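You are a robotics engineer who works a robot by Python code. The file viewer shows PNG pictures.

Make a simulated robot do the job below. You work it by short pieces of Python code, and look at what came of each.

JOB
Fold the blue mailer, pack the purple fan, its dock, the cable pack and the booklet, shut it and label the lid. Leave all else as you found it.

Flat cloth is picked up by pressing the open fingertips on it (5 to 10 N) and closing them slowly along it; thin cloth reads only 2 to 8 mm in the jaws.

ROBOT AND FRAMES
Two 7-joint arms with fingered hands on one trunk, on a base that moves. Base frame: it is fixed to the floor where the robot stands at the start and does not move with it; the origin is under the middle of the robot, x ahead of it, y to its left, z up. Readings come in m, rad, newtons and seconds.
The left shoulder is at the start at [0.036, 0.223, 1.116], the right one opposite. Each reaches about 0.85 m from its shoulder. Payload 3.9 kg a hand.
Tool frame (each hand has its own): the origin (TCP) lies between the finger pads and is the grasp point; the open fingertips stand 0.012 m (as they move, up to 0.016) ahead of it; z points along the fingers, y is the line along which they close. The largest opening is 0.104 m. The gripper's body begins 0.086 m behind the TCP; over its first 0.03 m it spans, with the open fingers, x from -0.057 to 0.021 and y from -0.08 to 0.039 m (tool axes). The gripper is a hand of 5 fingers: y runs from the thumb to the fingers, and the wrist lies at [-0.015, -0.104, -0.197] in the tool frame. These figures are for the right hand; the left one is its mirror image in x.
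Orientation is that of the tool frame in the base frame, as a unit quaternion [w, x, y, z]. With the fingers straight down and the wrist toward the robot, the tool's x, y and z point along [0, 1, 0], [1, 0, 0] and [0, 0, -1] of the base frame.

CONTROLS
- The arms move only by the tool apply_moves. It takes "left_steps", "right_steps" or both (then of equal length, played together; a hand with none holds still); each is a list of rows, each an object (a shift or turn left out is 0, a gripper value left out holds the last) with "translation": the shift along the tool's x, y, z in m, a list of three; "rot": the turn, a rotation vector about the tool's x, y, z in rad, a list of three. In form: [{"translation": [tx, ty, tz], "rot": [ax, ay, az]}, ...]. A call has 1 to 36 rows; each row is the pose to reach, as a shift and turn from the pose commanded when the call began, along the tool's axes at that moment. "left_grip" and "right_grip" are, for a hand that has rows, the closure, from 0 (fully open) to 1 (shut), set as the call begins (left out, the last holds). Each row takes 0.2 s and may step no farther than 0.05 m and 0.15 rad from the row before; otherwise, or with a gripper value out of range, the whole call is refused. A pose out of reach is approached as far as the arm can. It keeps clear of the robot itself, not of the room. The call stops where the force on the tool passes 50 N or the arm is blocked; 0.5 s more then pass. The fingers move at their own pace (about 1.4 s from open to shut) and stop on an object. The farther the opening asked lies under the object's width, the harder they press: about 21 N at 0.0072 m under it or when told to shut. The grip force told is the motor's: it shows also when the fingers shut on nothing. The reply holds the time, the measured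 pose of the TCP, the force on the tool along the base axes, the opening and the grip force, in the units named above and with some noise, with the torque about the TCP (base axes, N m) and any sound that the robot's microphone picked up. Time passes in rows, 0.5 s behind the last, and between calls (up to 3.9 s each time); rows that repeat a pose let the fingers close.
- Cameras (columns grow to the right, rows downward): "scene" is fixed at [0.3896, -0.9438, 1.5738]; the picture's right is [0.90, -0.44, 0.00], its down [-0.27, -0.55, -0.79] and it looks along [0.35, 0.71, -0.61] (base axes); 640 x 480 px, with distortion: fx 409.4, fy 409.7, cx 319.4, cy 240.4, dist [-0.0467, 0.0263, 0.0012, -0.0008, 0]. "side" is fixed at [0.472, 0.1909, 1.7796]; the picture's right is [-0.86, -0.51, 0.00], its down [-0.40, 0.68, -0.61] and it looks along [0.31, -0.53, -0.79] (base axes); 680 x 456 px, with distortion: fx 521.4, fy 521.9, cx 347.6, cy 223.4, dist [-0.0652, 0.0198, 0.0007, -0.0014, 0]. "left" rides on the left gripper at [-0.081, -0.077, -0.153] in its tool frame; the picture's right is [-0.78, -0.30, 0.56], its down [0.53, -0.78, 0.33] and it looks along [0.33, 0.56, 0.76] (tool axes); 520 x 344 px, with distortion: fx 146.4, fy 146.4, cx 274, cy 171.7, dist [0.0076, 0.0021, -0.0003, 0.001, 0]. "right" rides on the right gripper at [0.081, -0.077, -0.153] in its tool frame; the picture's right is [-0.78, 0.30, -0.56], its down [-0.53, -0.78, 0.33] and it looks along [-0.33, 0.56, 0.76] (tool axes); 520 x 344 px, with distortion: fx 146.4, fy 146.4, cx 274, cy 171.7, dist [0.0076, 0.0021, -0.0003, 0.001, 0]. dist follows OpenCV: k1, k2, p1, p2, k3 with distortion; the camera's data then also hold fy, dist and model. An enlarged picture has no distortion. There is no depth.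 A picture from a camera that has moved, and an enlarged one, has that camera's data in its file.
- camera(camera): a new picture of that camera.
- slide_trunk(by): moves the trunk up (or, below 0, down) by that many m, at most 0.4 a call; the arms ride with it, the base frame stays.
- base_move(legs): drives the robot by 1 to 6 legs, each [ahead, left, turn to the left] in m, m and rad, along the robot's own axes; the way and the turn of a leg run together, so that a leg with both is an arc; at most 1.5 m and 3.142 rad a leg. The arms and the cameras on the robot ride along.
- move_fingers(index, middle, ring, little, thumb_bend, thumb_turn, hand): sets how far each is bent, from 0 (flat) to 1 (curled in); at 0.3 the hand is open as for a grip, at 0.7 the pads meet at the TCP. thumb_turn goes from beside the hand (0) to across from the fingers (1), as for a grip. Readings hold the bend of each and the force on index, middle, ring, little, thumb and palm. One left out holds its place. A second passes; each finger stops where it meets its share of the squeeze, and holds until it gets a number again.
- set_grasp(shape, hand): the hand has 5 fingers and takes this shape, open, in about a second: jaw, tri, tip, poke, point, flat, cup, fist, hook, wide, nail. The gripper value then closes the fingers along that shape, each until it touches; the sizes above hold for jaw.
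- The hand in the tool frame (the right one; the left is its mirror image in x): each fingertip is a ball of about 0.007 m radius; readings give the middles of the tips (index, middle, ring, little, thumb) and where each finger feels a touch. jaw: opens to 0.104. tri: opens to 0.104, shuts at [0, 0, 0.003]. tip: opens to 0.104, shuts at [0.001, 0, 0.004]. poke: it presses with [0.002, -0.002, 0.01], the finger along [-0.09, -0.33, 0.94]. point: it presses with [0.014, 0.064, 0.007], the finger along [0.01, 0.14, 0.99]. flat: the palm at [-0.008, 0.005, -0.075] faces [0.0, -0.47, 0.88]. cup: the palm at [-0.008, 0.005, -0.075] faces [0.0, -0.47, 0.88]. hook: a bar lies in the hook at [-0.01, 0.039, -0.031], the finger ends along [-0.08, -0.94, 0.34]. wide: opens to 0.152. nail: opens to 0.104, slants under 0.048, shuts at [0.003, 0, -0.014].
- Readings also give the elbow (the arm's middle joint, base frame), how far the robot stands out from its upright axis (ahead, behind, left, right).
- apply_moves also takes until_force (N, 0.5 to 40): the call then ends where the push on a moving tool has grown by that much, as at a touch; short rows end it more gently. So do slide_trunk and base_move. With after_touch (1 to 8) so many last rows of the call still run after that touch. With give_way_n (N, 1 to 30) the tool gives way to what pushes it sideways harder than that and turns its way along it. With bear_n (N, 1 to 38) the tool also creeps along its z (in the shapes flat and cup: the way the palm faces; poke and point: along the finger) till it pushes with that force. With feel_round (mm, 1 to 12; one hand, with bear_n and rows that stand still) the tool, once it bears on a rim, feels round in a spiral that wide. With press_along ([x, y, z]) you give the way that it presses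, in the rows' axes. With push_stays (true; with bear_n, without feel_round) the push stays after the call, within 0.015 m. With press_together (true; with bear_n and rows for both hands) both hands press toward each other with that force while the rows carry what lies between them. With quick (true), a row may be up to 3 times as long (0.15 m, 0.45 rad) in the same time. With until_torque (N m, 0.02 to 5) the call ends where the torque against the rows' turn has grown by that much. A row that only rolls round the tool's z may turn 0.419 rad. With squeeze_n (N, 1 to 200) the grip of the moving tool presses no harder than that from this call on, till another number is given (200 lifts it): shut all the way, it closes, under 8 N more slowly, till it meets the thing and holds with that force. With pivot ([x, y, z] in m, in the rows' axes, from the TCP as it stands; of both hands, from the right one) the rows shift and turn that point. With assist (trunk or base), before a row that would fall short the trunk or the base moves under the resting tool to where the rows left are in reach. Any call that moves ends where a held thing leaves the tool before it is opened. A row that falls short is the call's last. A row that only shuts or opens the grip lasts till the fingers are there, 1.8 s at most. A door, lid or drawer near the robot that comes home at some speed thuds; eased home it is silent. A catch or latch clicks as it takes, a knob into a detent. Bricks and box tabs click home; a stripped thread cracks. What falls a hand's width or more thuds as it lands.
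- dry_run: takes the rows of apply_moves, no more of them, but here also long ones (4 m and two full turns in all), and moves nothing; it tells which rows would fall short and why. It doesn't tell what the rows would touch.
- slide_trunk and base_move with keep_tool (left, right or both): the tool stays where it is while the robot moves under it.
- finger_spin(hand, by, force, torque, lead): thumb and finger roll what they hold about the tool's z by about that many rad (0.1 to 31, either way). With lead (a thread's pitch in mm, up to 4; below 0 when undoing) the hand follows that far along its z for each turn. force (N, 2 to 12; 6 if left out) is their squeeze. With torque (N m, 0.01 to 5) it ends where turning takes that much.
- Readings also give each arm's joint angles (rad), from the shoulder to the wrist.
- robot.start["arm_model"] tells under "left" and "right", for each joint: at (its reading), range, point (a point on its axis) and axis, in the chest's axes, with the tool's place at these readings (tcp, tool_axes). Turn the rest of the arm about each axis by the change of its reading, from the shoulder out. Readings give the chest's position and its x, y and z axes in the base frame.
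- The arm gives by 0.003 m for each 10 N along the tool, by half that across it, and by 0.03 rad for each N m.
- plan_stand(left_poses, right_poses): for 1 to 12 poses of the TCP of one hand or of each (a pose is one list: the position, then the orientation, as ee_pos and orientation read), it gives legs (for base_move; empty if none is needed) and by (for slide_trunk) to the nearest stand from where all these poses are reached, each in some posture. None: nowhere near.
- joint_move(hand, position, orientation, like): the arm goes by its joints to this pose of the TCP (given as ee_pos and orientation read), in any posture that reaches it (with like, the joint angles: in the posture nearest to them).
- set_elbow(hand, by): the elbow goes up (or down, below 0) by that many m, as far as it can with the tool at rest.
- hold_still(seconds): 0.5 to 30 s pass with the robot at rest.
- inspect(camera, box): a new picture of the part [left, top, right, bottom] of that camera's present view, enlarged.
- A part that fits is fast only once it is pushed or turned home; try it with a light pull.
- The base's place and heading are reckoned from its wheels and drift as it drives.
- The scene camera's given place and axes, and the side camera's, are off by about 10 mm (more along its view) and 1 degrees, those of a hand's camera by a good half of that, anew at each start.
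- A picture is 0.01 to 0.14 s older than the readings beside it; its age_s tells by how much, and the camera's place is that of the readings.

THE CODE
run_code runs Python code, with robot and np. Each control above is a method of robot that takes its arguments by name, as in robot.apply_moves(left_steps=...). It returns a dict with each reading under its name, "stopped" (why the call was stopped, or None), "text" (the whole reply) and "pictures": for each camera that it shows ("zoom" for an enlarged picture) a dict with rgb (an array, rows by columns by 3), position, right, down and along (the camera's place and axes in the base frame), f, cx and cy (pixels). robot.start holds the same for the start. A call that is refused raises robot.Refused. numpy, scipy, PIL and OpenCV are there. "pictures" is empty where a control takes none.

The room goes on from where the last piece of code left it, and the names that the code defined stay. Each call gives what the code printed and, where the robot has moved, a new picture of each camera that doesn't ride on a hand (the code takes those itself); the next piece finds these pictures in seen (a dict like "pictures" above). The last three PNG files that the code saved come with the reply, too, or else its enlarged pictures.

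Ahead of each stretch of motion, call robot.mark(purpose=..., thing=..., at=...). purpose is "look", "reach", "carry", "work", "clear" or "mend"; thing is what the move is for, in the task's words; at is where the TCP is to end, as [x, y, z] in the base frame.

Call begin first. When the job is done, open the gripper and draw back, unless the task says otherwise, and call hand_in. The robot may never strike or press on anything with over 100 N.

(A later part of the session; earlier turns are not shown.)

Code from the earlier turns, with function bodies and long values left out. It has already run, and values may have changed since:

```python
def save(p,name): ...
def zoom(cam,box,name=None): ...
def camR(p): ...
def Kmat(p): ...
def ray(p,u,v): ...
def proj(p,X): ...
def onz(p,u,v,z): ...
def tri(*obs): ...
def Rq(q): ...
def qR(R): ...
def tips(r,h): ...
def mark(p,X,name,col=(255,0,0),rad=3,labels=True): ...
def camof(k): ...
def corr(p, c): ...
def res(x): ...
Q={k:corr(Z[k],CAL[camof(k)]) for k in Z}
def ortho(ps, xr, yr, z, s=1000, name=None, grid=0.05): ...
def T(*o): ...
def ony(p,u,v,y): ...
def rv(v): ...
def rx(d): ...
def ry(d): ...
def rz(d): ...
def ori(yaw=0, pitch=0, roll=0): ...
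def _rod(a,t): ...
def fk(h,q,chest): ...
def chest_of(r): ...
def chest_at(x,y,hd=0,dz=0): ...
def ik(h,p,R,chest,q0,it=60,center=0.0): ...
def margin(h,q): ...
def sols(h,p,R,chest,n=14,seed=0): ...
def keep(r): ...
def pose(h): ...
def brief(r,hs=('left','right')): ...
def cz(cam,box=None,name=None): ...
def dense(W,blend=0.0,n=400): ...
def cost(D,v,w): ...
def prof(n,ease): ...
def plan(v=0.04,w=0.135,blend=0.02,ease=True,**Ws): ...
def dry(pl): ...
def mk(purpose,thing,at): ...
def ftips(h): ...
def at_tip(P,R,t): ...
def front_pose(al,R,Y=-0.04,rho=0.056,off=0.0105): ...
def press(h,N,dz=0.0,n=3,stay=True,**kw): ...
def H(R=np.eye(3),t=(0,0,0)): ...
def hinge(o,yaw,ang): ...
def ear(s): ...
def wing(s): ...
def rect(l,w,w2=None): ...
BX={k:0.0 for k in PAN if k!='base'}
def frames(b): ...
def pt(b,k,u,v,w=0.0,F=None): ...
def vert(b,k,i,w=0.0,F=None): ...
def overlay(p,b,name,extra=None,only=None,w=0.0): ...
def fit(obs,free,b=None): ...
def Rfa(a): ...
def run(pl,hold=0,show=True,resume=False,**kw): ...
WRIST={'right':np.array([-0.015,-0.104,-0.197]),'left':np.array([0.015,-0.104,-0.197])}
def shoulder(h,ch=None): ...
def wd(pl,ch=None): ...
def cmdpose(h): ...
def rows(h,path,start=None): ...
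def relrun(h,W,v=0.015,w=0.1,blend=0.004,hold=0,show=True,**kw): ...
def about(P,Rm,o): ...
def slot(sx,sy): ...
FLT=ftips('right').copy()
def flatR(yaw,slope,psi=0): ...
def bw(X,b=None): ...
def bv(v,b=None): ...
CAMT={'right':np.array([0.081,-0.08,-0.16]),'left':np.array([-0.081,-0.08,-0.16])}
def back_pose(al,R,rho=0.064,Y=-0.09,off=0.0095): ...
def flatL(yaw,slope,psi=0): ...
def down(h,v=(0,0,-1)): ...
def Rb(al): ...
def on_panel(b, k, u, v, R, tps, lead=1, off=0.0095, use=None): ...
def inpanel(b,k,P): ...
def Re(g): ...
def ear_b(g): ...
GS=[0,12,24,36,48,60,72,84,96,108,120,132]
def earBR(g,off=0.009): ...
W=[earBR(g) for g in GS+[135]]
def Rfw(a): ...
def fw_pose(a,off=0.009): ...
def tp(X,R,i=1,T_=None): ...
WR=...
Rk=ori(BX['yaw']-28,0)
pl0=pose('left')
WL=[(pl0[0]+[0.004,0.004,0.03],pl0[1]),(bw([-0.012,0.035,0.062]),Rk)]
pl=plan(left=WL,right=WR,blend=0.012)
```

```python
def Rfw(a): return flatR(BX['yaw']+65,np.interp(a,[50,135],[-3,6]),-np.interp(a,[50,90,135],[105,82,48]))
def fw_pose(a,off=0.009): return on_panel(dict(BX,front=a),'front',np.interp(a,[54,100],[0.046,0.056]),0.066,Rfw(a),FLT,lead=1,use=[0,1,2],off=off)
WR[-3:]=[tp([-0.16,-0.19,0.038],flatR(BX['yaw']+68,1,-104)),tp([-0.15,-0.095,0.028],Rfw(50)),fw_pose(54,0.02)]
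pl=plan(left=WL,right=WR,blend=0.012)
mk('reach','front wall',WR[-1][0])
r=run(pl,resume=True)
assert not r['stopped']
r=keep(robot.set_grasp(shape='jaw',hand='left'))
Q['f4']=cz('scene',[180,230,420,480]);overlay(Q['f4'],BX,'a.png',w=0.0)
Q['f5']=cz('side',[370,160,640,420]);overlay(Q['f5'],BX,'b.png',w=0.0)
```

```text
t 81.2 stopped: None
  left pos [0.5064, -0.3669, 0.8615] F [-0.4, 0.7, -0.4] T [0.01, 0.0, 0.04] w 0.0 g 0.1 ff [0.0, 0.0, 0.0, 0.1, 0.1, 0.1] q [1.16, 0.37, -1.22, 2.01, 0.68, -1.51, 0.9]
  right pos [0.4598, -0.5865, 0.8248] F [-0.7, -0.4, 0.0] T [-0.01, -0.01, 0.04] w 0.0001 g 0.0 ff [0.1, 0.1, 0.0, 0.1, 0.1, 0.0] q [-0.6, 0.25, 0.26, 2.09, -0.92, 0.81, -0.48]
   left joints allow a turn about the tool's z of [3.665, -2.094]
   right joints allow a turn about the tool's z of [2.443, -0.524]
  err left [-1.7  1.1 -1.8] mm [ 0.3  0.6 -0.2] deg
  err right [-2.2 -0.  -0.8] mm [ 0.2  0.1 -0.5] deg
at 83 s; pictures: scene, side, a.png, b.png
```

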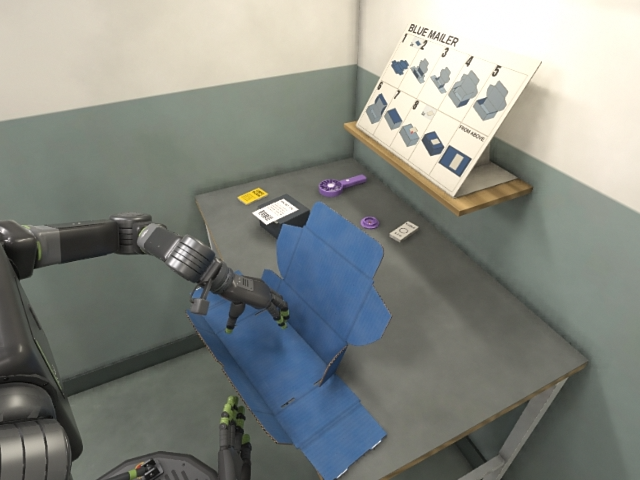

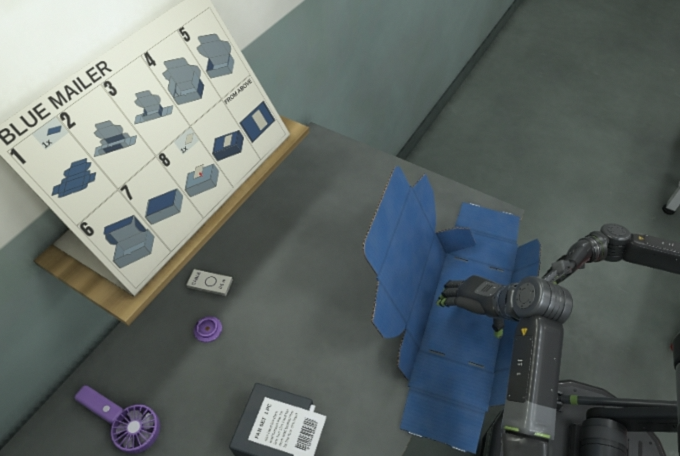

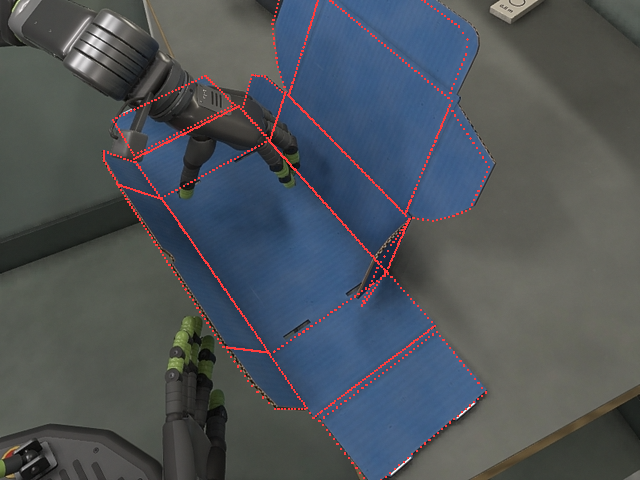

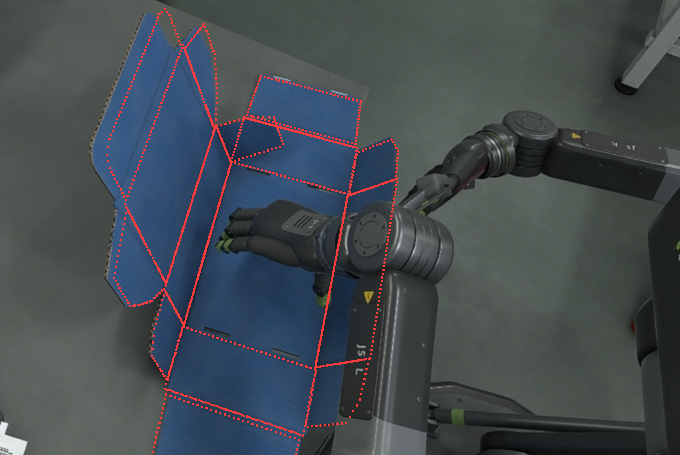

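```python
BX.update(back=64.5,eBR=69)
tg=bw([0.037,0.035,0.0165])
mk('reach','floor panel of the mailer',tg)
r=run(plan(left=[(tg+bv([-0.012,0,0.024]),Rk),(tg,Rk)],v=0.017,blend=0.008),left_grip=0.88,show=False)
assert not r['stopped']
mk('work','hold the mailer down',tg)
r=press('left',18,0.004,n=4);print(inpanel(BX,'base',tips(r,'left')))
W=[fw_pose(a) for a in range(56,137,8)]+[fw_pose(139)]
pl=plan(right=W,v=0.015,w=0.11,blend=0.003);wd(pl);dry(pl)
```

```text
t 85.9 stopped: None
  left pos [0.5562, -0.3601, 0.8148] F [-1.7, 1.1, 19.6] T [0.05, 0.39, -0.01] w 0.0138 g 0.2 ff [0.0, 0.1, 0.0, 0.0, 20.2, 0.1] q [1.11, 0.35, -1.25, 1.79, 0.63, -1.31, 0.81]
   left_mean force [-2.73, 0.74, 18.1]
   left_still pressing with 18
   left_touch [None, None, None, None, [-0.0026, -0.0171, 0.0117]]
   right_mean force [-0.06, 0.2, 0.15]
   left joints allow a turn about the tool's z of [3.142, -2.443]
[[0.0454 0.0217 0.009 ]
 [0.0536 0.0377 0.0097]
 [0.0614 0.0513 0.0133]
 [0.0696 0.0644 0.0264]
 [0.0255 0.0411 0.0113]]
right wrist dist [0.35 0.35 0.33 0.32 0.32 0.31 0.31 0.31 0.31 0.32 0.32 0.32]
12 rows: every row is in reach
right fingertips at the last pose, as now bent (base frame): [[0.487, -0.482, 0.832], [0.5, -0.472, 0.851], [0.513, -0.483, 0.867], [0.522, -0.51, 0.886], [0.453, -0.522, 0.819]]
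at 86 s; pictures: scene, side
```

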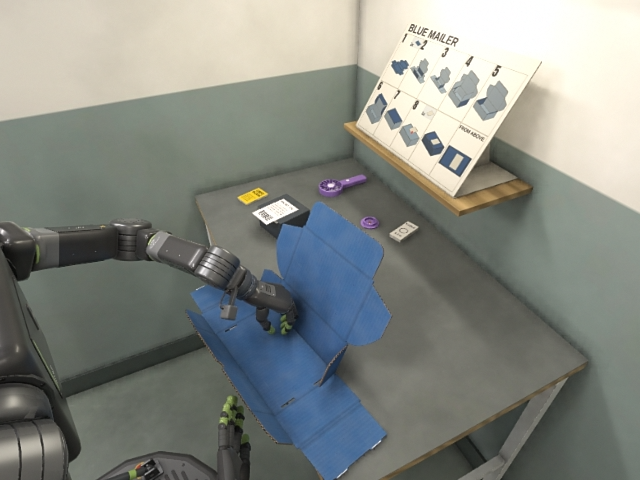

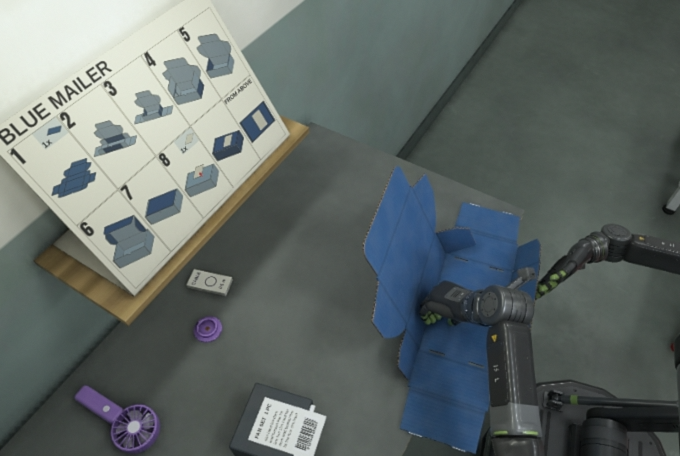

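```python
W=[fw_pose(a) for a in range(56,137,8)]
mk('work','over-fold the front wall',W[-1][0])
r=run(plan(right=W,v=0.015,w=0.11,blend=0.003),hold=2)
Q['f4']=cz('scene',[180,230,420,480]);overlay(Q['f4'],dict(BX,front=135),'a.png',w=0.0)
Q['f5']=cz('side',[370,160,640,420]);overlay(Q['f5'],dict(BX,front=135),'b.png',w=0.0)
```

```text
t 89.2 stopped: None
  left pos [0.5567, -0.3591, 0.8154] F [-1.4, 2.0, 19.4] T [0.06, 0.38, -0.01] w 0.0117 g 0.0 ff [0.1, 0.1, 0.0, 0.0, 18.8, 0.1] q [1.11, 0.35, -1.25, 1.79, 0.63, -1.32, 0.81]
  right pos [0.5194, -0.571, 0.8084] F [-2.6, 1.0, 0.6] T [0.12, -0.09, 0.24] w 0.0001 g 0.0 ff [0.4, 2.5, 0.0, 0.0, 0.1, 0.0] q [0.16, 1.38, -0.73, 2.21, -0.7, -0.05, 0.78]
   left_mean force [-1.92, 2.06, 18.32]
   left_still pressing with 18
   left_touch [None, None, None, None, [-0.0031, -0.0171, 0.0127]]
   right_mean force [-3.18, 0.69, 1.34]
   right_touch [[0.0112, 0.0932, -0.0159], [-0.011, 0.1058, -0.0152], None, None, None]
   right joints allow a turn about the tool's z of [1.92, 0.0]
  err right [ 2.2 -1.1  3.9] mm [-0.1 -0.2  0.4] deg
at 89 s; pictures: scene, side, a.png, b.png
```

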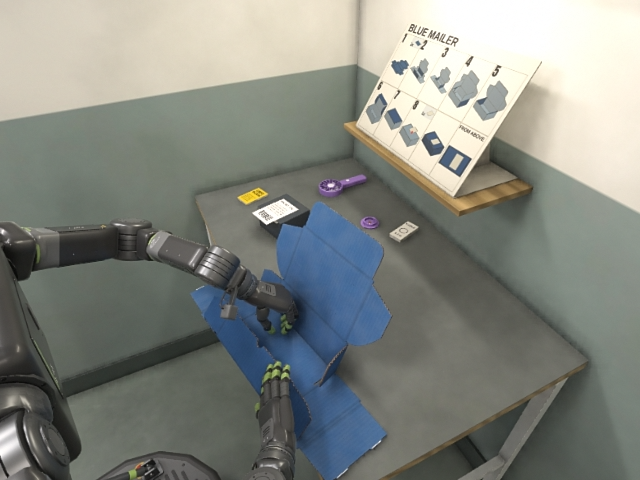

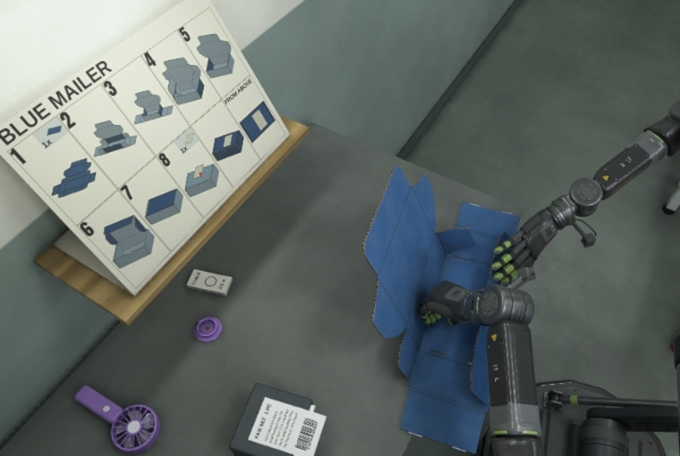

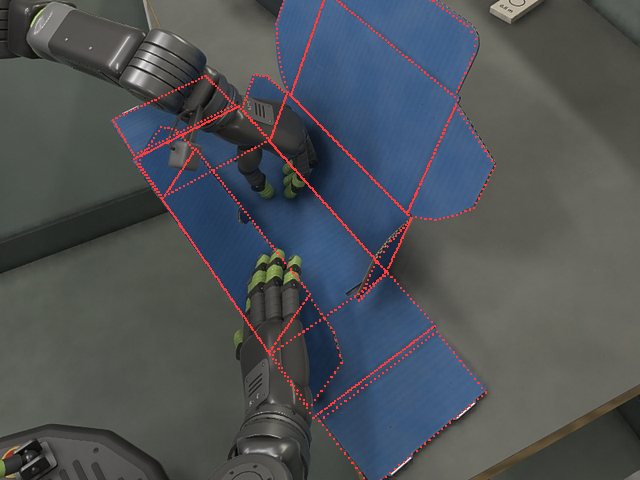

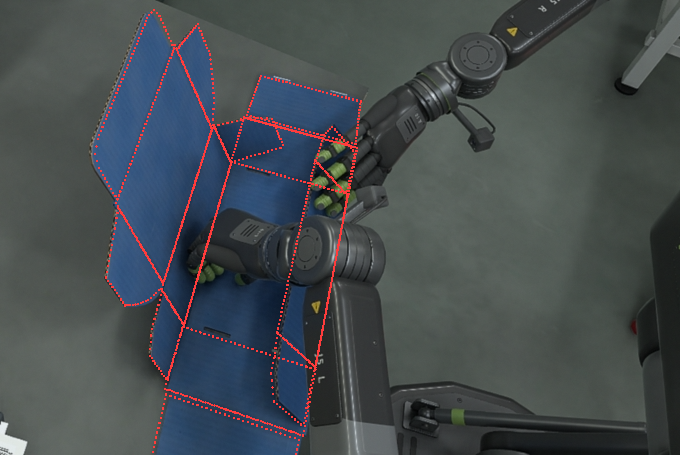

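```python
mk('work','over-fold the front wall',fw_pose(144)[0])
r=run(plan(right=[fw_pose(140),fw_pose(146)],v=0.005,w=0.11,blend=0.001),until_force=5)
def Ref(g): return flatR(BX['yaw']+np.interp(g,[0,45,135],[72,80,98]),np.interp(g,[0,30],[16,24]),-np.interp(g,[0,45,135],[97,90,82]))
def ear_f(g): return dict(BX,front=np.interp(g,[0,25,90,135],[73,78,76,74]),eFR=g)
def earFR(g,off=0.009): return on_panel(ear_f(g),'eFR',0.051,-np.interp(g,[0,60],[0.038,0.030]),Ref(g),FLT,lead=1,use=[0,1,2],off=off)
for g in GS:
    p,R=earFR(g);P=np.r_[p+FLT@R.T,[p+R@CAMT['right']]]
    print(g,inpanel(ear_f(g),'eFR',P[:4]).round(3).tolist(),'thumb,cam',inpanel(BX,'base',P[4:]).round(3).tolist())
Wb=[fw_pose(a) for a in (125,110,95,80)]+[(fw_pose(72,0.018)[0]+bv([-0.004,-0.03,0]),Rfw(72))]+[earFR(0,0.022)]
pl=plan(right=Wb+[earFR(g) for g in GS+[138]],v=0.02,w=0.12,blend=0.004);wd(pl);dry(pl)
```

```text
STOP stopped in row 2 (right hand): the force on the tool changed by as much as was asked; the commanded pose now lies on the row's line, as far along as the tool got
t 90.5 stopped: stopped in row 2 (right hand): the force on the tool changed by as much as was asked; the commanded pose now lies on the row's line, as far along as the tool got
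  left pos [0.5567, -0.3591, 0.8153] F [-2.3, 2.5, 18.6] T [0.04, 0.32, -0.07] w 0.0125 g 0.0 ff [0.0, 0.0, 0.0, 0.1, 18.1, 0.0] q [1.11, 0.35, -1.25, 1.79, 0.63, -1.31, 0.81]
  right pos [0.5217, -0.5649, 0.8047] F [-2.0, -2.5, 3.2] T [0.41, 0.0, 0.2] w 0.0961 g 0.0 ff [0.0, 4.0, 0.0, 0.0, 0.1, 0.0] q [0.15, 1.35, -0.72, 2.19, -0.7, -0.03, 0.78]
   left_still pressing with 18
   left_touch [None, None, None, None, [-0.0022, -0.0182, 0.0124]]
   right_touch [None, [-0.0112, 0.104, -0.0125], None, None, None]
   right joints allow a turn about the tool's z of [1.92, 0.0]
   stopped in row 2 (right hand) the force on the tool changed by as much as was asked; the commanded pose now lies on the row's line, as far along as the tool got
  err right [-0.8  4.   3.4] mm [1.  0.1 0.7] deg
0 [[0.069, -0.023, -0.016], [0.051, -0.038, -0.013], [0.052, -0.064, -0.009], [0.071, -0.091, -0.006]] thumb,cam [[-0.117, -0.24, 0.0], [-0.198, -0.403, 0.006]]
12 [[0.068, -0.022, -0.019], [0.051, -0.036, -0.013], [0.052, -0.062, -0.009], [0.07, -0.09, -0.009]] thumb,cam [[-0.104, -0.243, 0.006], [-0.181, -0.408, 0.023]]
24 [[0.067, -0.021, -0.023], [0.051, -0.035, -0.013], [0.052, -0.06, -0.009], [0.069, -0.089, -0.011]] thumb,cam [[-0.091, -0.244, 0.011], [-0.162, -0.41, 0.039]]
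36 [[0.065, -0.02, -0.027], [0.051, -0.033, -0.014], [0.053, -0.059, -0.009], [0.069, -0.088, -0.013]] thumb,cam [[-0.08, -0.242, 0.013], [-0.146, -0.409, 0.047]]
48 [[0.062, -0.018, -0.029], [0.051, -0.032, -0.014], [0.055, -0.057, -0.009], [0.071, -0.085, -0.016]] thumb,cam [[-0.069, -0.238, 0.014], [-0.13, -0.406, 0.049]]
60 [[0.059, -0.016, -0.03], [0.051, -0.03, -0.013], [0.056, -0.055, -0.009], [0.071, -0.083, -0.018]] thumb,cam [[-0.059, -0.231, 0.015], [-0.113, -0.401, 0.05]]
72 [[0.056, -0.016, -0.031], [0.051, -0.03, -0.012], [0.057, -0.055, -0.009], [0.071, -0.083, -0.021]] thumb,cam [[-0.05, -0.221, 0.017], [-0.098, -0.394, 0.053]]
84 [[0.052, -0.016, -0.03], [0.051, -0.03, -0.011], [0.058, -0.055, -0.009], [0.071, -0.082, -0.024]] thumb,cam [[-0.043, -0.21, 0.018], [-0.085, -0.384, 0.055]]
96 [[0.048, -0.016, -0.028], [0.051, -0.03, -0.009], [0.059, -0.055, -0.009], [0.07, -0.082, -0.026]] thumb,cam [[-0.039, -0.198, 0.019], [-0.074, -0.374, 0.056]]
108 [[0.045, -0.016, -0.027], [0.051, -0.03, -0.009], [0.06, -0.054, -0.01], [0.068, -0.081, -0.029]] thumb,cam [[-0.038, -0.187, 0.019], [-0.066, -0.364, 0.057]]
120 [[0.041, -0.016, -0.025], [0.051, -0.03, -0.009], [0.06, -0.054, -0.012], [0.065, -0.08, -0.033]] thumb,cam [[-0.039, -0.177, 0.019], [-0.06, -0.354, 0.058]]
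132 [[0.039, -0.016, -0.023], [0.051, -0.03, -0.009], [0.059, -0.054, -0.014], [0.061, -0.08, -0.036]] thumb,cam [[-0.042, -0.167, 0.018], [-0.057, -0.345, 0.057]]
right wrist dist [0.32 0.32 0.31 0.31 0.31 0.32 0.33 0.33 0.34 0.34 0.35 0.36 0.36 0.36 0.37 0.38 0.4  0.4  0.41 0.41 0.41 0.41]
22 rows: every row is in reach
right fingertips at the last pose, as now bent (base frame): [[0.5, -0.52, 0.825], [0.498, -0.501, 0.843], [0.498, -0.499, 0.865], [0.507, -0.512, 0.896], [0.512, -0.571, 0.818]]
at 90 s; pictures: scene, side
```

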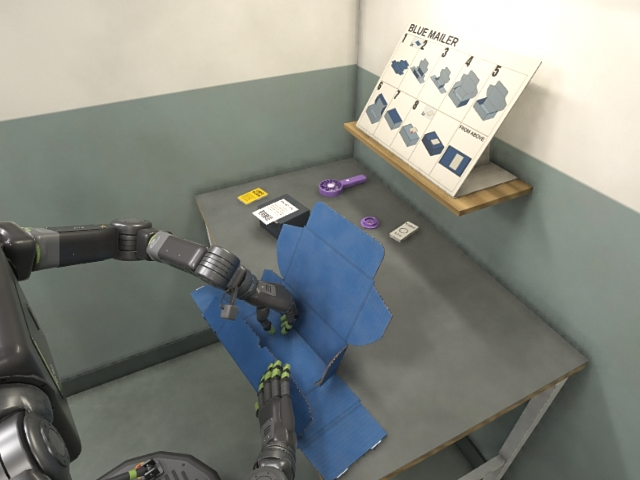

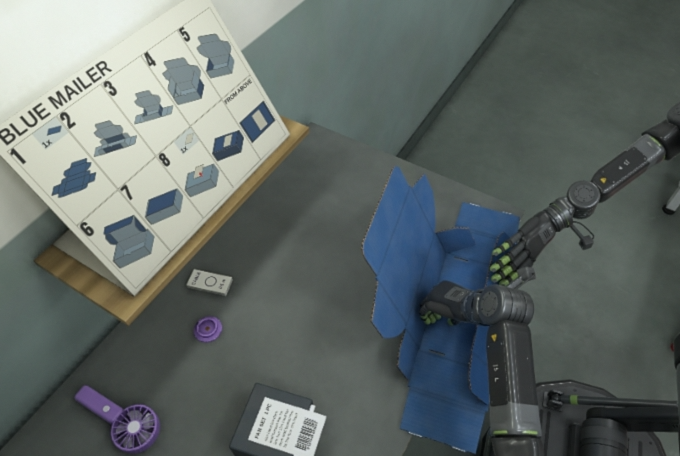

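```python
def earFR(g,off=0.009): return on_panel(ear_f(g),'eFR',0.051,-np.interp(g,[0,40,80],[0.039,0.036,0.030]),Ref(g),FLT,lead=1,use=[0,1,2],off=off)
Wb=[fw_pose(a) for a in (125,110,95,80)]+[(fw_pose(72,0.018)[0]+bv([-0.004,-0.03,0]),Rfw(72))]+[earFR(0,0.022)]
mk('work','fold the right front ear in',earFR(132)[0])
r=run(plan(right=Wb+[earFR(g) for g in GS],v=0.018,w=0.12,blend=0.004))
Q['f4']=cz('scene',[220,290,400,470]);overlay(Q['f4'],ear_f(128),'a.png',w=0.0)
Q['f5']=cz('side',[400,170,580,320]);overlay(Q['f5'],ear_f(128),'b.png',w=0.0)
Q['r1']=cz('right',None,'c.png')
```

```text
t 95.6 stopped: None
  left pos [0.5572, -0.3593, 0.815] F [-3.0, 2.3, 17.8] T [0.11, 0.41, -0.03] w 0.0137 g 0.0 ff [0.0, 0.1, 0.2, 0.0, 17.8, 0.0] q [1.11, 0.35, -1.25, 1.79, 0.63, -1.31, 0.81]
  right pos [0.5904, -0.5642, 0.8569] F [0.7, -0.6, -0.1] T [0.04, 0.04, -0.01] w 0.0961 g 0.0 ff [0.0, 0.8, 0.1, 0.0, 0.0, 0.0] q [0.28, 1.06, -0.32, 1.85, -1.11, 0.93, 0.37]
   left_still pressing with 18
   left_touch [None, None, None, None, [-0.0042, -0.0178, 0.0122]]
   right_touch [None, [-0.0162, 0.1113, -0.0162], None, None, None]
   right joints allow a turn about the tool's z of [3.316, -1.92]
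  err right [-0.8 -3.5 -2.7] mm [-0.4 -0.  -0. ] deg
at 96 s; pictures: scene, side, a.png, b.png, c.png
```

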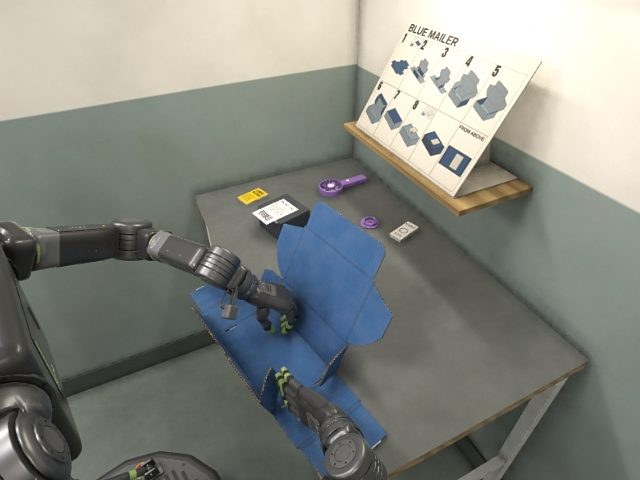

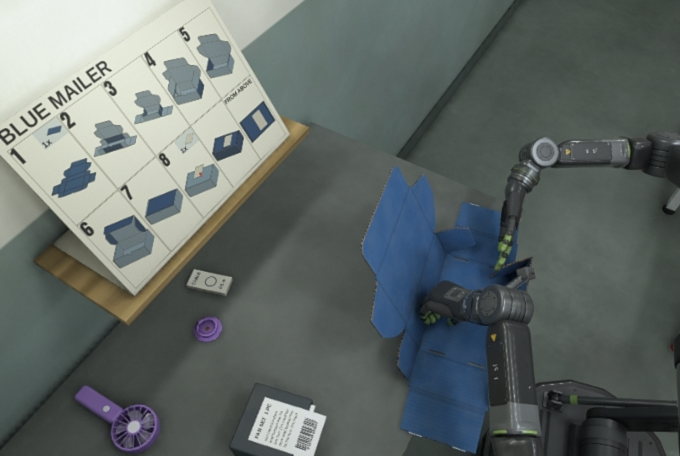

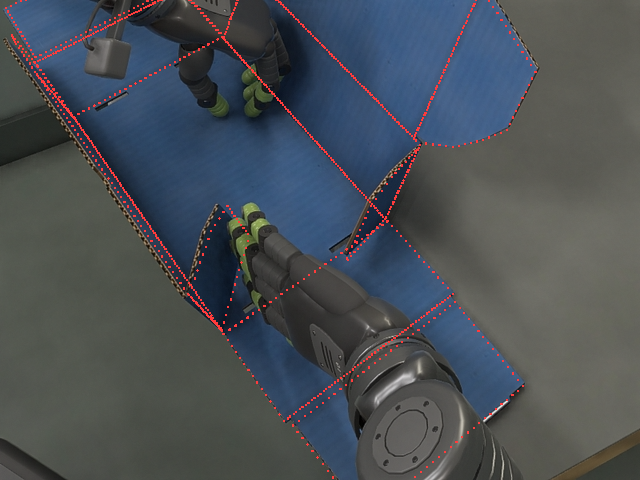

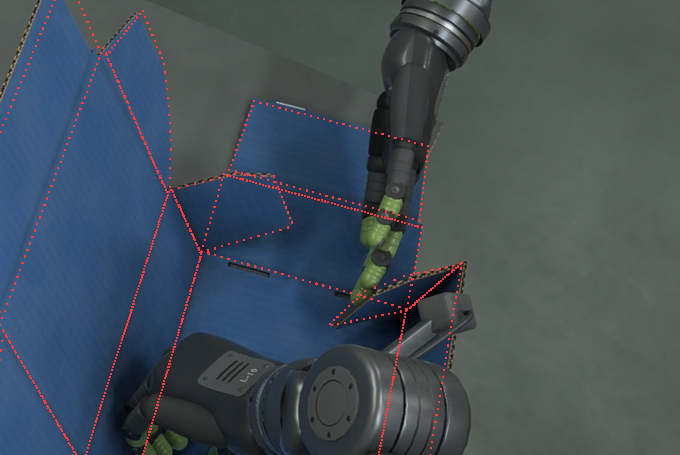

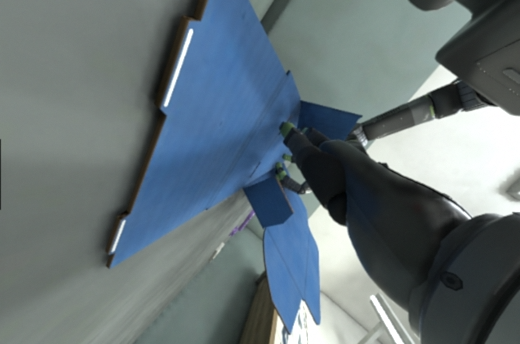

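```python
BX.update(front=72,eFR=66)
def Rs_(t): return flatR(BX['yaw']+np.interp(t,[0,20,45,90],[13,22,44,75]),np.interp(t,[0,20,45,90],[-8,-4,5,14]),np.interp(t,[0,20,45,90],[-8,-18,-22,-5]))
def sideR(t,off=0.009): return on_panel(dict(BX,oR=t),'oR',0.054,np.interp(t,[0,14,25,45,90],[-0.0655,-0.0655,-0.055,-0.035,-0.01]),Rs_(t),FLT,lead=1,use=[0,1,2],off=off)
pre=sideR(0,0.017)
WA=[tp([-0.03,-0.15,0.042],flatR(BX['yaw']+92,24,-80)),tp([-0.055,-0.195,0.046],flatR(BX['yaw']+75,19,-62)),tp([-0.105,-0.205,0.03],flatR(BX['yaw']+45,4,-32)),tp([-0.108,-0.186,-0.014],flatR(BX['yaw']+20,-8,-12)),(pre[0]+bv([-0.022,0,0]),pre[1]),pre]
pl=plan(right=WA,v=0.035,blend=0.008);wd(pl);dry(pl)
for p,R in pl['right']: print(inpanel(BX,'base',p+FLT@R.T).round(3).tolist())
print('pre world',(pre[0]+FLT@pre[1].T).round(3))
TS=[0,7,14,22,30,40,50,60,70,80,88]
for t in TS:
    p,R=sideR(t);P=np.r_[p+FLT@R.T,[p+R@CAMT['right']]];print(t,inpanel(dict(BX,oR=t),'oR',P[:5]).round(3).tolist(),P[[1,2,3,4,5]][:,[0,2]].round(3).tolist(),np.linalg.norm(p+R@WRIST['right']-shoulder('right')).round(3))
dry({'right':pl['right'][::2]+[pre]+[sideR(t) for t in TS]})
```

```text
right wrist dist [0.42 0.43 0.42 0.41 0.4  0.39 0.37 0.36 0.35 0.34 0.33 0.32 0.32 0.32 0.32 0.33 0.33 0.33 0.34]
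19 rows: every row is in reach
right fingertips at the last pose, as now bent (base frame): [[0.477, -0.573, 0.778], [0.496, -0.591, 0.781], [0.495, -0.614, 0.785], [0.481, -0.644, 0.784], [0.425, -0.565, 0.769]]
[[-0.038, -0.131, 0.025], [-0.041, -0.112, 0.039], [-0.038, -0.111, 0.065], [-0.03, -0.126, 0.094], [-0.042, -0.184, 0.017]]
[[-0.032, -0.156, 0.027], [-0.034, -0.138, 0.041], [-0.03, -0.136, 0.067], [-0.022, -0.152, 0.095], [-0.039, -0.209, 0.019]]
[[-0.036, -0.175, 0.029], [-0.036, -0.157, 0.043], [-0.03, -0.156, 0.069], [-0.023, -0.173, 0.097], [-0.049, -0.227, 0.02]]
[[-0.047, -0.185, 0.03], [-0.043, -0.168, 0.045], [-0.036, -0.169, 0.07], [-0.028, -0.187, 0.096], [-0.066, -0.235, 0.021]]
[[-0.056, -0.196, 0.031], [-0.049, -0.18, 0.046], [-0.04, -0.182, 0.07], [-0.033, -0.203, 0.096], [-0.081, -0.243, 0.022]]
[[-0.064, -0.208, 0.031], [-0.055, -0.192, 0.046], [-0.044, -0.197, 0.07], [-0.037, -0.219, 0.094], [-0.094, -0.251, 0.023]]
[[-0.074, -0.206, 0.03], [-0.062, -0.192, 0.046], [-0.052, -0.2, 0.068], [-0.045, -0.224, 0.09], [-0.109, -0.245, 0.021]]
[[-0.084, -0.202, 0.029], [-0.07, -0.191, 0.045], [-0.059, -0.201, 0.066], [-0.054, -0.227, 0.086], [-0.123, -0.237, 0.018]]
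[[-0.094, -0.199, 0.027], [-0.078, -0.191, 0.043], [-0.067, -0.204, 0.063], [-0.064, -0.232, 0.08], [-0.136, -0.23, 0.016]]
[[-0.103, -0.199, 0.025], [-0.086, -0.193, 0.04], [-0.075, -0.208, 0.059], [-0.074, -0.238, 0.074], [-0.149, -0.224, 0.014]]
[[-0.111, -0.2, 0.022], [-0.093, -0.197, 0.037], [-0.083, -0.214, 0.053], [-0.084, -0.245, 0.066], [-0.16, -0.22, 0.012]]
[[-0.12, -0.202, 0.019], [-0.101, -0.202, 0.032], [-0.092, -0.222, 0.047], [-0.096, -0.253, 0.058], [-0.171, -0.216, 0.009]]
[[-0.123, -0.198, 0.012], [-0.104, -0.201, 0.025], [-0.097, -0.223, 0.038], [-0.103, -0.255, 0.046], [-0.176, -0.207, 0.003]]
[[-0.122, -0.189, 0.004], [-0.104, -0.196, 0.017], [-0.099, -0.219, 0.027], [-0.108, -0.251, 0.032], [-0.175, -0.192, -0.005]]
[[-0.122, -0.182, -0.005], [-0.104, -0.191, 0.007], [-0.101, -0.216, 0.015], [-0.113, -0.247, 0.017], [-0.175, -0.179, -0.014]]
[[-0.123, -0.176, -0.015], [-0.106, -0.188, -0.004], [-0.105, -0.213, 0.002], [-0.12, -0.243, 0.001], [-0.175, -0.167, -0.023]]
[[-0.119, -0.17, -0.024], [-0.103, -0.185, -0.015], [-0.105, -0.21, -0.011], [-0.123, -0.238, -0.014], [-0.17, -0.155, -0.031]]
[[-0.096, -0.163, -0.028], [-0.081, -0.18, -0.019], [-0.085, -0.205, -0.017], [-0.106, -0.232, -0.021], [-0.146, -0.144, -0.033]]
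[[-0.08, -0.163, -0.028], [-0.066, -0.179, -0.019], [-0.07, -0.205, -0.017], [-0.09, -0.231, -0.021], [-0.13, -0.143, -0.033]]
pre world [[ 0.479 -0.575  0.774]
 [ 0.497 -0.589  0.782]
 [ 0.497 -0.615  0.784]
 [ 0.482 -0.644  0.78 ]
 [ 0.426 -0.566  0.768]]
0 [[0.038, -0.08, -0.02], [0.054, -0.066, -0.011], [0.08, -0.07, -0.009], [0.106, -0.09, -0.013], [0.018, -0.13, -0.025]] [[0.497, 0.79], [0.497, 0.792], [0.482, 0.788], [0.426, 0.776], [0.247, 0.778]] 0.329
7 [[0.038, -0.081, -0.017], [0.054, -0.065, -0.01], [0.08, -0.069, -0.009], [0.107, -0.088, -0.015], [0.02, -0.132, -0.021]] [[0.497, 0.798], [0.499, 0.802], [0.485, 0.8], [0.426, 0.783], [0.248, 0.786]] 0.319
14 [[0.038, -0.082, -0.016], [0.054, -0.066, -0.009], [0.08, -0.067, -0.01], [0.107, -0.085, -0.017], [0.023, -0.133, -0.019]] [[0.497, 0.806], [0.5, 0.811], [0.488, 0.811], [0.425, 0.789], [0.249, 0.793]] 0.31
22 [[0.039, -0.075, -0.015], [0.054, -0.058, -0.009], [0.08, -0.058, -0.012], [0.108, -0.073, -0.021], [0.027, -0.127, -0.018]] [[0.504, 0.813], [0.509, 0.82], [0.499, 0.822], [0.431, 0.795], [0.26, 0.803]] 0.305
30 [[0.041, -0.069, -0.014], [0.054, -0.05, -0.009], [0.079, -0.047, -0.014], [0.108, -0.059, -0.027], [0.035, -0.122, -0.017]] [[0.511, 0.821], [0.519, 0.829], [0.513, 0.832], [0.438, 0.804], [0.275, 0.82]] 0.306
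40 [[0.043, -0.06, -0.014], [0.054, -0.04, -0.009], [0.078, -0.033, -0.017], [0.106, -0.039, -0.033], [0.045, -0.114, -0.02]] [[0.52, 0.829], [0.532, 0.839], [0.531, 0.844], [0.448, 0.815], [0.3, 0.84]] 0.316
50 [[0.045, -0.053, -0.013], [0.054, -0.032, -0.009], [0.075, -0.021, -0.019], [0.101, -0.024, -0.04], [0.053, -0.106, -0.023]] [[0.527, 0.837], [0.542, 0.846], [0.546, 0.853], [0.456, 0.827], [0.325, 0.861]] 0.331
60 [[0.047, -0.049, -0.013], [0.054, -0.027, -0.009], [0.071, -0.013, -0.022], [0.093, -0.011, -0.048], [0.059, -0.099, -0.027]] [[0.531, 0.844], [0.549, 0.852], [0.557, 0.858], [0.463, 0.838], [0.349, 0.882]] 0.35
70 [[0.049, -0.044, -0.013], [0.054, -0.021, -0.009], [0.067, -0.004, -0.024], [0.083, 0.001, -0.053], [0.063, -0.092, -0.034]] [[0.535, 0.849], [0.555, 0.856], [0.567, 0.862], [0.471, 0.849], [0.376, 0.902]] 0.372
80 [[0.05, -0.038, -0.014], [0.054, -0.016, -0.009], [0.063, 0.003, -0.025], [0.073, 0.013, -0.055], [0.065, -0.083, -0.041]] [[0.539, 0.853], [0.561, 0.859], [0.576, 0.864], [0.479, 0.858], [0.404, 0.92]] 0.395
88 [[0.051, -0.033, -0.016], [0.054, -0.011, -0.009], [0.059, 0.01, -0.024], [0.065, 0.022, -0.054], [0.065, -0.075, -0.048]] [[0.542, 0.855], [0.565, 0.86], [0.583, 0.865], [0.487, 0.864], [0.429, 0.933]] 0.415
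22 rows: every row is in reach
right fingertips at the last pose, as now bent (base frame): [[0.518, -0.545, 0.856], [0.543, -0.537, 0.854], [0.563, -0.547, 0.861], [0.583, -0.573, 0.869], [0.486, -0.586, 0.865]]
at 96 s; pictures: scene, side
```

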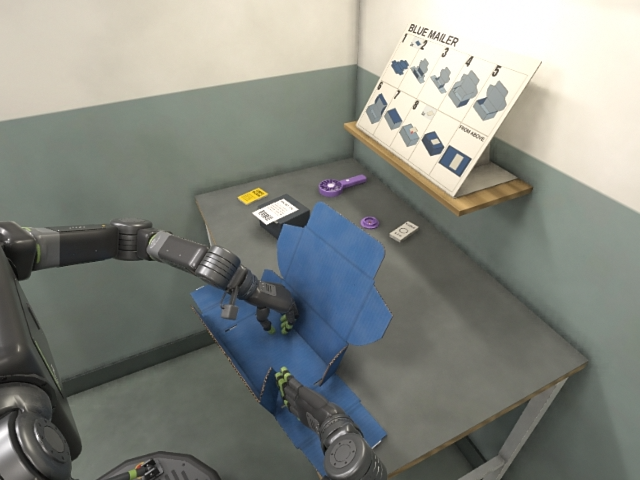

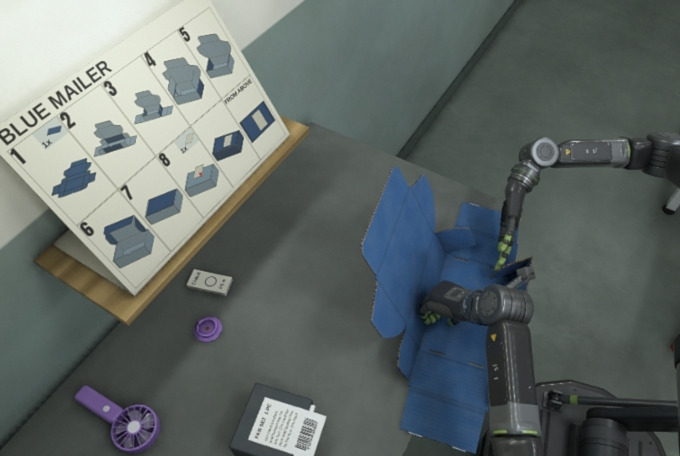

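```python
def sideR(t,off=0.009): return on_panel(dict(BX,oR=t),'oR',0.054,np.interp(t,[0,14,25,45,90],[-0.0675,-0.0665,-0.055,-0.035,-0.01]),Rs_(t),FLT,lead=1,use=[0,1,2],off=off)
pre=sideR(0,0.015)
WA[-2:]=[(pre[0]+bv([-0.022,0,-0.002]),pre[1]),pre]
mk('reach','right side wall',pre[0])
r=run(plan(right=WA,v=0.035,blend=0.008))
Q['f4']=cz('scene',[220,290,420,480]);overlay(Q['f4'],BX,'a.png',w=0.0)
Q['f5']=cz('side',[400,170,580,320]);overlay(Q['f5'],BX,'b.png',w=0.0)
Q['r1']=cz('right',[200,60,360,170]);overlay(Q['r1'],BX,'c.png',extra=tips(r,'right'),only=['oR','iR'])
```

```text
t 100.0 stopped: None
  left pos [0.5566, -0.359, 0.8152] F [-1.8, 2.3, 17.6] T [0.06, 0.31, -0.03] w 0.0126 g 0.0 ff [0.1, 0.1, 0.1, 0.0, 17.7, 0.0] q [1.11, 0.35, -1.25, 1.79, 0.63, -1.31, 0.8]
  right pos [0.4282, -0.6158, 0.7068] F [-0.1, 0.7, -0.3] T [0.0, 0.0, -0.01] w 0.0961 g 0.0 ff [0.0, 0.0, 0.0, 0.1, 0.1, 0.0] q [-0.74, 0.36, 0.03, 2.17, -0.82, -0.04, 0.96]
   left_still pressing with 18
   left_touch [None, None, None, None, [-0.0044, -0.0166, 0.0117]]
   right joints allow a turn about the tool's z of [0.524, -1.222]
  err right [0.2 3.5 2.2] mm [ 0.2 -0.   0. ] deg
at 100 s; pictures: scene, side, a.png, b.png, c.png
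```

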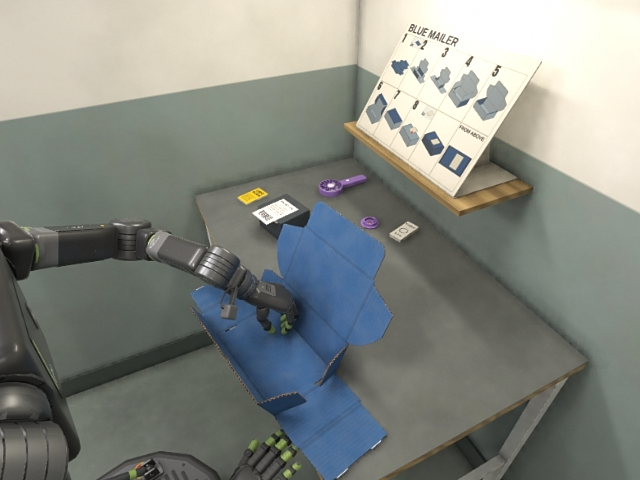

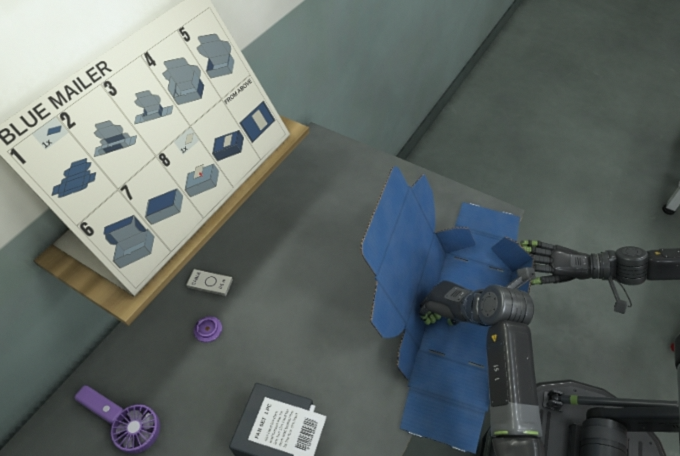

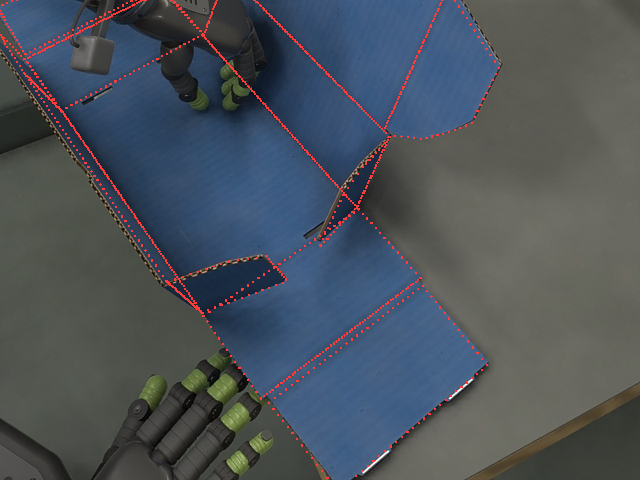

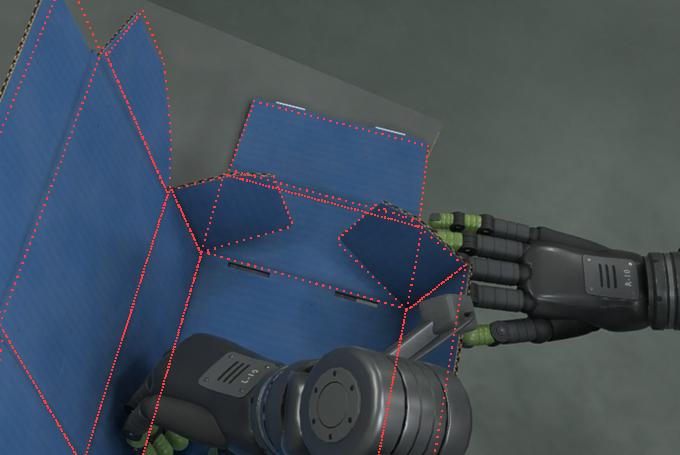

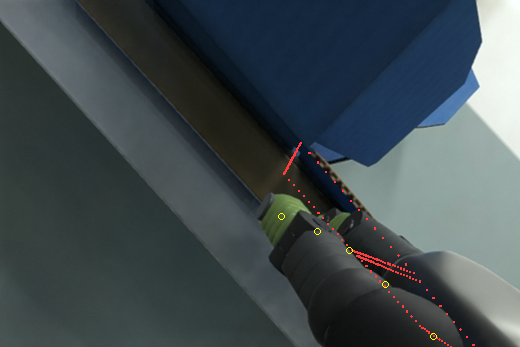

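```python
mk('work','raise the right side wall',sideR(88)[0])
r=run(plan(right=[sideR(0),sideR(7),sideR(14)],v=0.010,blend=0.002))
caught=max(r['right_finger forces'][:4])>0.5
print('caught',caught)
if caught:
    r=run(plan(right=[sideR(t) for t in TS[3:]],v=0.014,w=0.12,blend=0.003),hold=2)
b=dict(BX,oR=88,eFR=88,eBR=88)
Q['f4']=cz('scene',[220,260,420,460]);overlay(Q['f4'],b,'a.png',w=0.0)
Q['f5']=cz('side',[400,130,580,320]);overlay(Q['f5'],b,'b.png',w=0.0)
Q['l1']=cz('left',None,'c.png')
```

```text
t 101.4 stopped: None
  left pos [0.5568, -0.3592, 0.8149] F [-1.1, 2.9, 17.1] T [0.07, 0.32, -0.05] w 0.0138 g 0.1 ff [0.3, 0.0, 0.0, 0.1, 16.7, 0.0] q [1.11, 0.35, -1.25, 1.79, 0.62, -1.31, 0.8]
  right pos [0.4313, -0.6367, 0.7275] F [-0.7, 0.2, -2.5] T [-0.04, 0.08, -0.04] w 0.0961 g 0.1 ff [0.1, 2.3, 0.1, 0.1, 0.1, 0.0] q [-0.8, 0.59, 0.04, 2.24, -0.78, -0.14, 0.95]
   left_still pressing with 18
   left_touch [[-0.01, 0.0143, 0.0118], None, None, None, [-0.0043, -0.017, 0.0114]]
   right_touch [None, [-0.0133, 0.1003, -0.0319], None, None, None]
   right joints allow a turn about the tool's z of [0.873, -1.047]
  err right [-2.4 -0.7 -2.9] mm [0.1 0.2 0. ] deg
caught True
t 104.9 stopped: None
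  left pos [0.5597, -0.3585, 0.8148] F [3.3, 0.4, 18.8] T [0.02, 0.28, -0.03] w 0.0115 g 0.0 ff [0.0, 0.1, 0.0, 0.0, 18.9, 0.1] q [1.1, 0.35, -1.25, 1.78, 0.62, -1.3, 0.8]
  right pos [0.5306, -0.634, 0.809] F [0.7, -4.6, -1.1] T [0.18, -0.01, -0.04] w 0.0961 g 0.0 ff [0.0, 3.7, 0.1, 0.0, 0.1, 0.0] q [-1.03, 1.83, 0.53, 1.84, -0.34, 0.58, 1.31]
   left_mean force [2.82, 1.4, 18.11]
   left_still pressing with 18
   left_touch [None, None, None, None, [-0.0043, -0.0168, 0.0133]]
   right_mean force [-0.18, -4.4, -0.87]
   right_touch [None, [-0.0053, 0.1148, -0.0197], None, None, None]
   right joints allow a turn about the tool's z of [2.967, -4.363]
  err right [ 0.2 -1.3  0.9] mm [ 0.4 -0.   0. ] deg
at 105 s; pictures: scene, side, a.png, b.png, c.png
```

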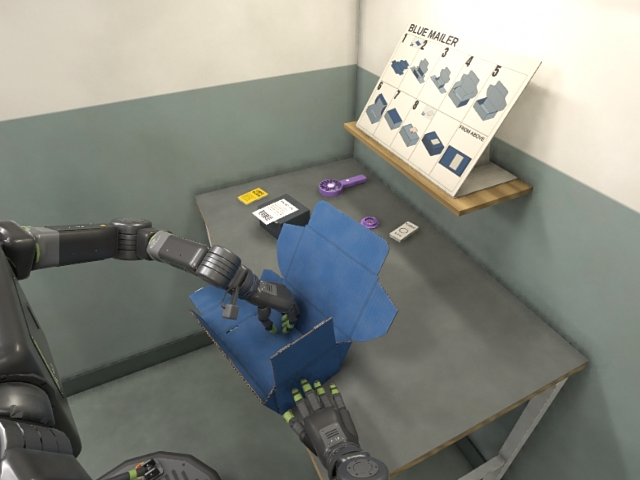

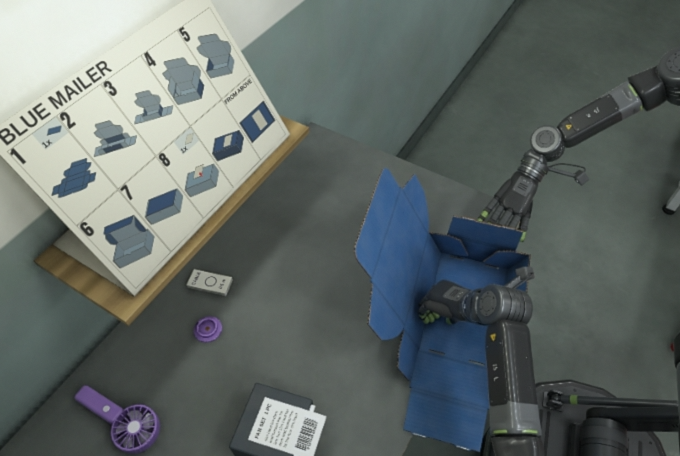

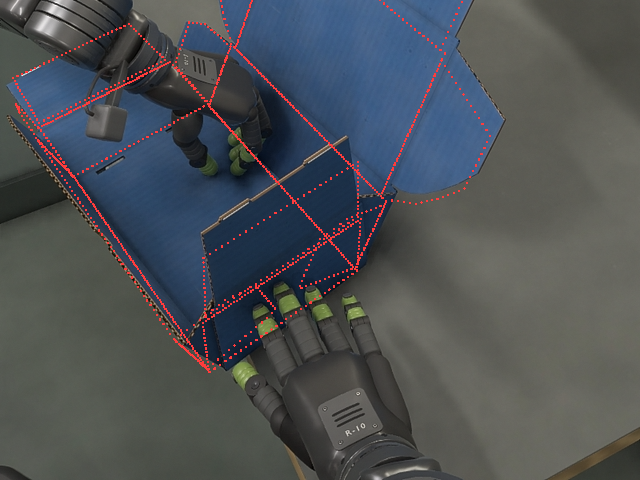

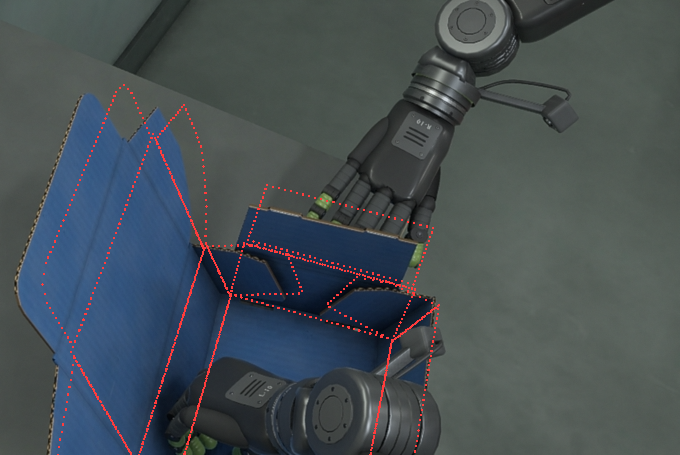

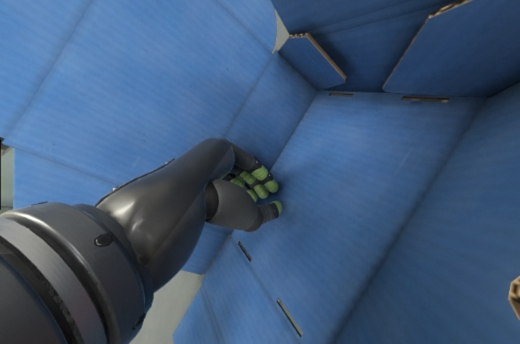

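```python
Q['f6']=cz('scene',[160,180,440,480]);Q['f7']=cz('side',[330,150,600,456])
Q['l2']=cz('left',[250,0,520,180])
save(Q['f6'],'a.png');save(Q['f7'],'b.png');save(Q['l2'],'c.png')
```

```text
at 105 s; pictures: a.png, b.png, c.png
```

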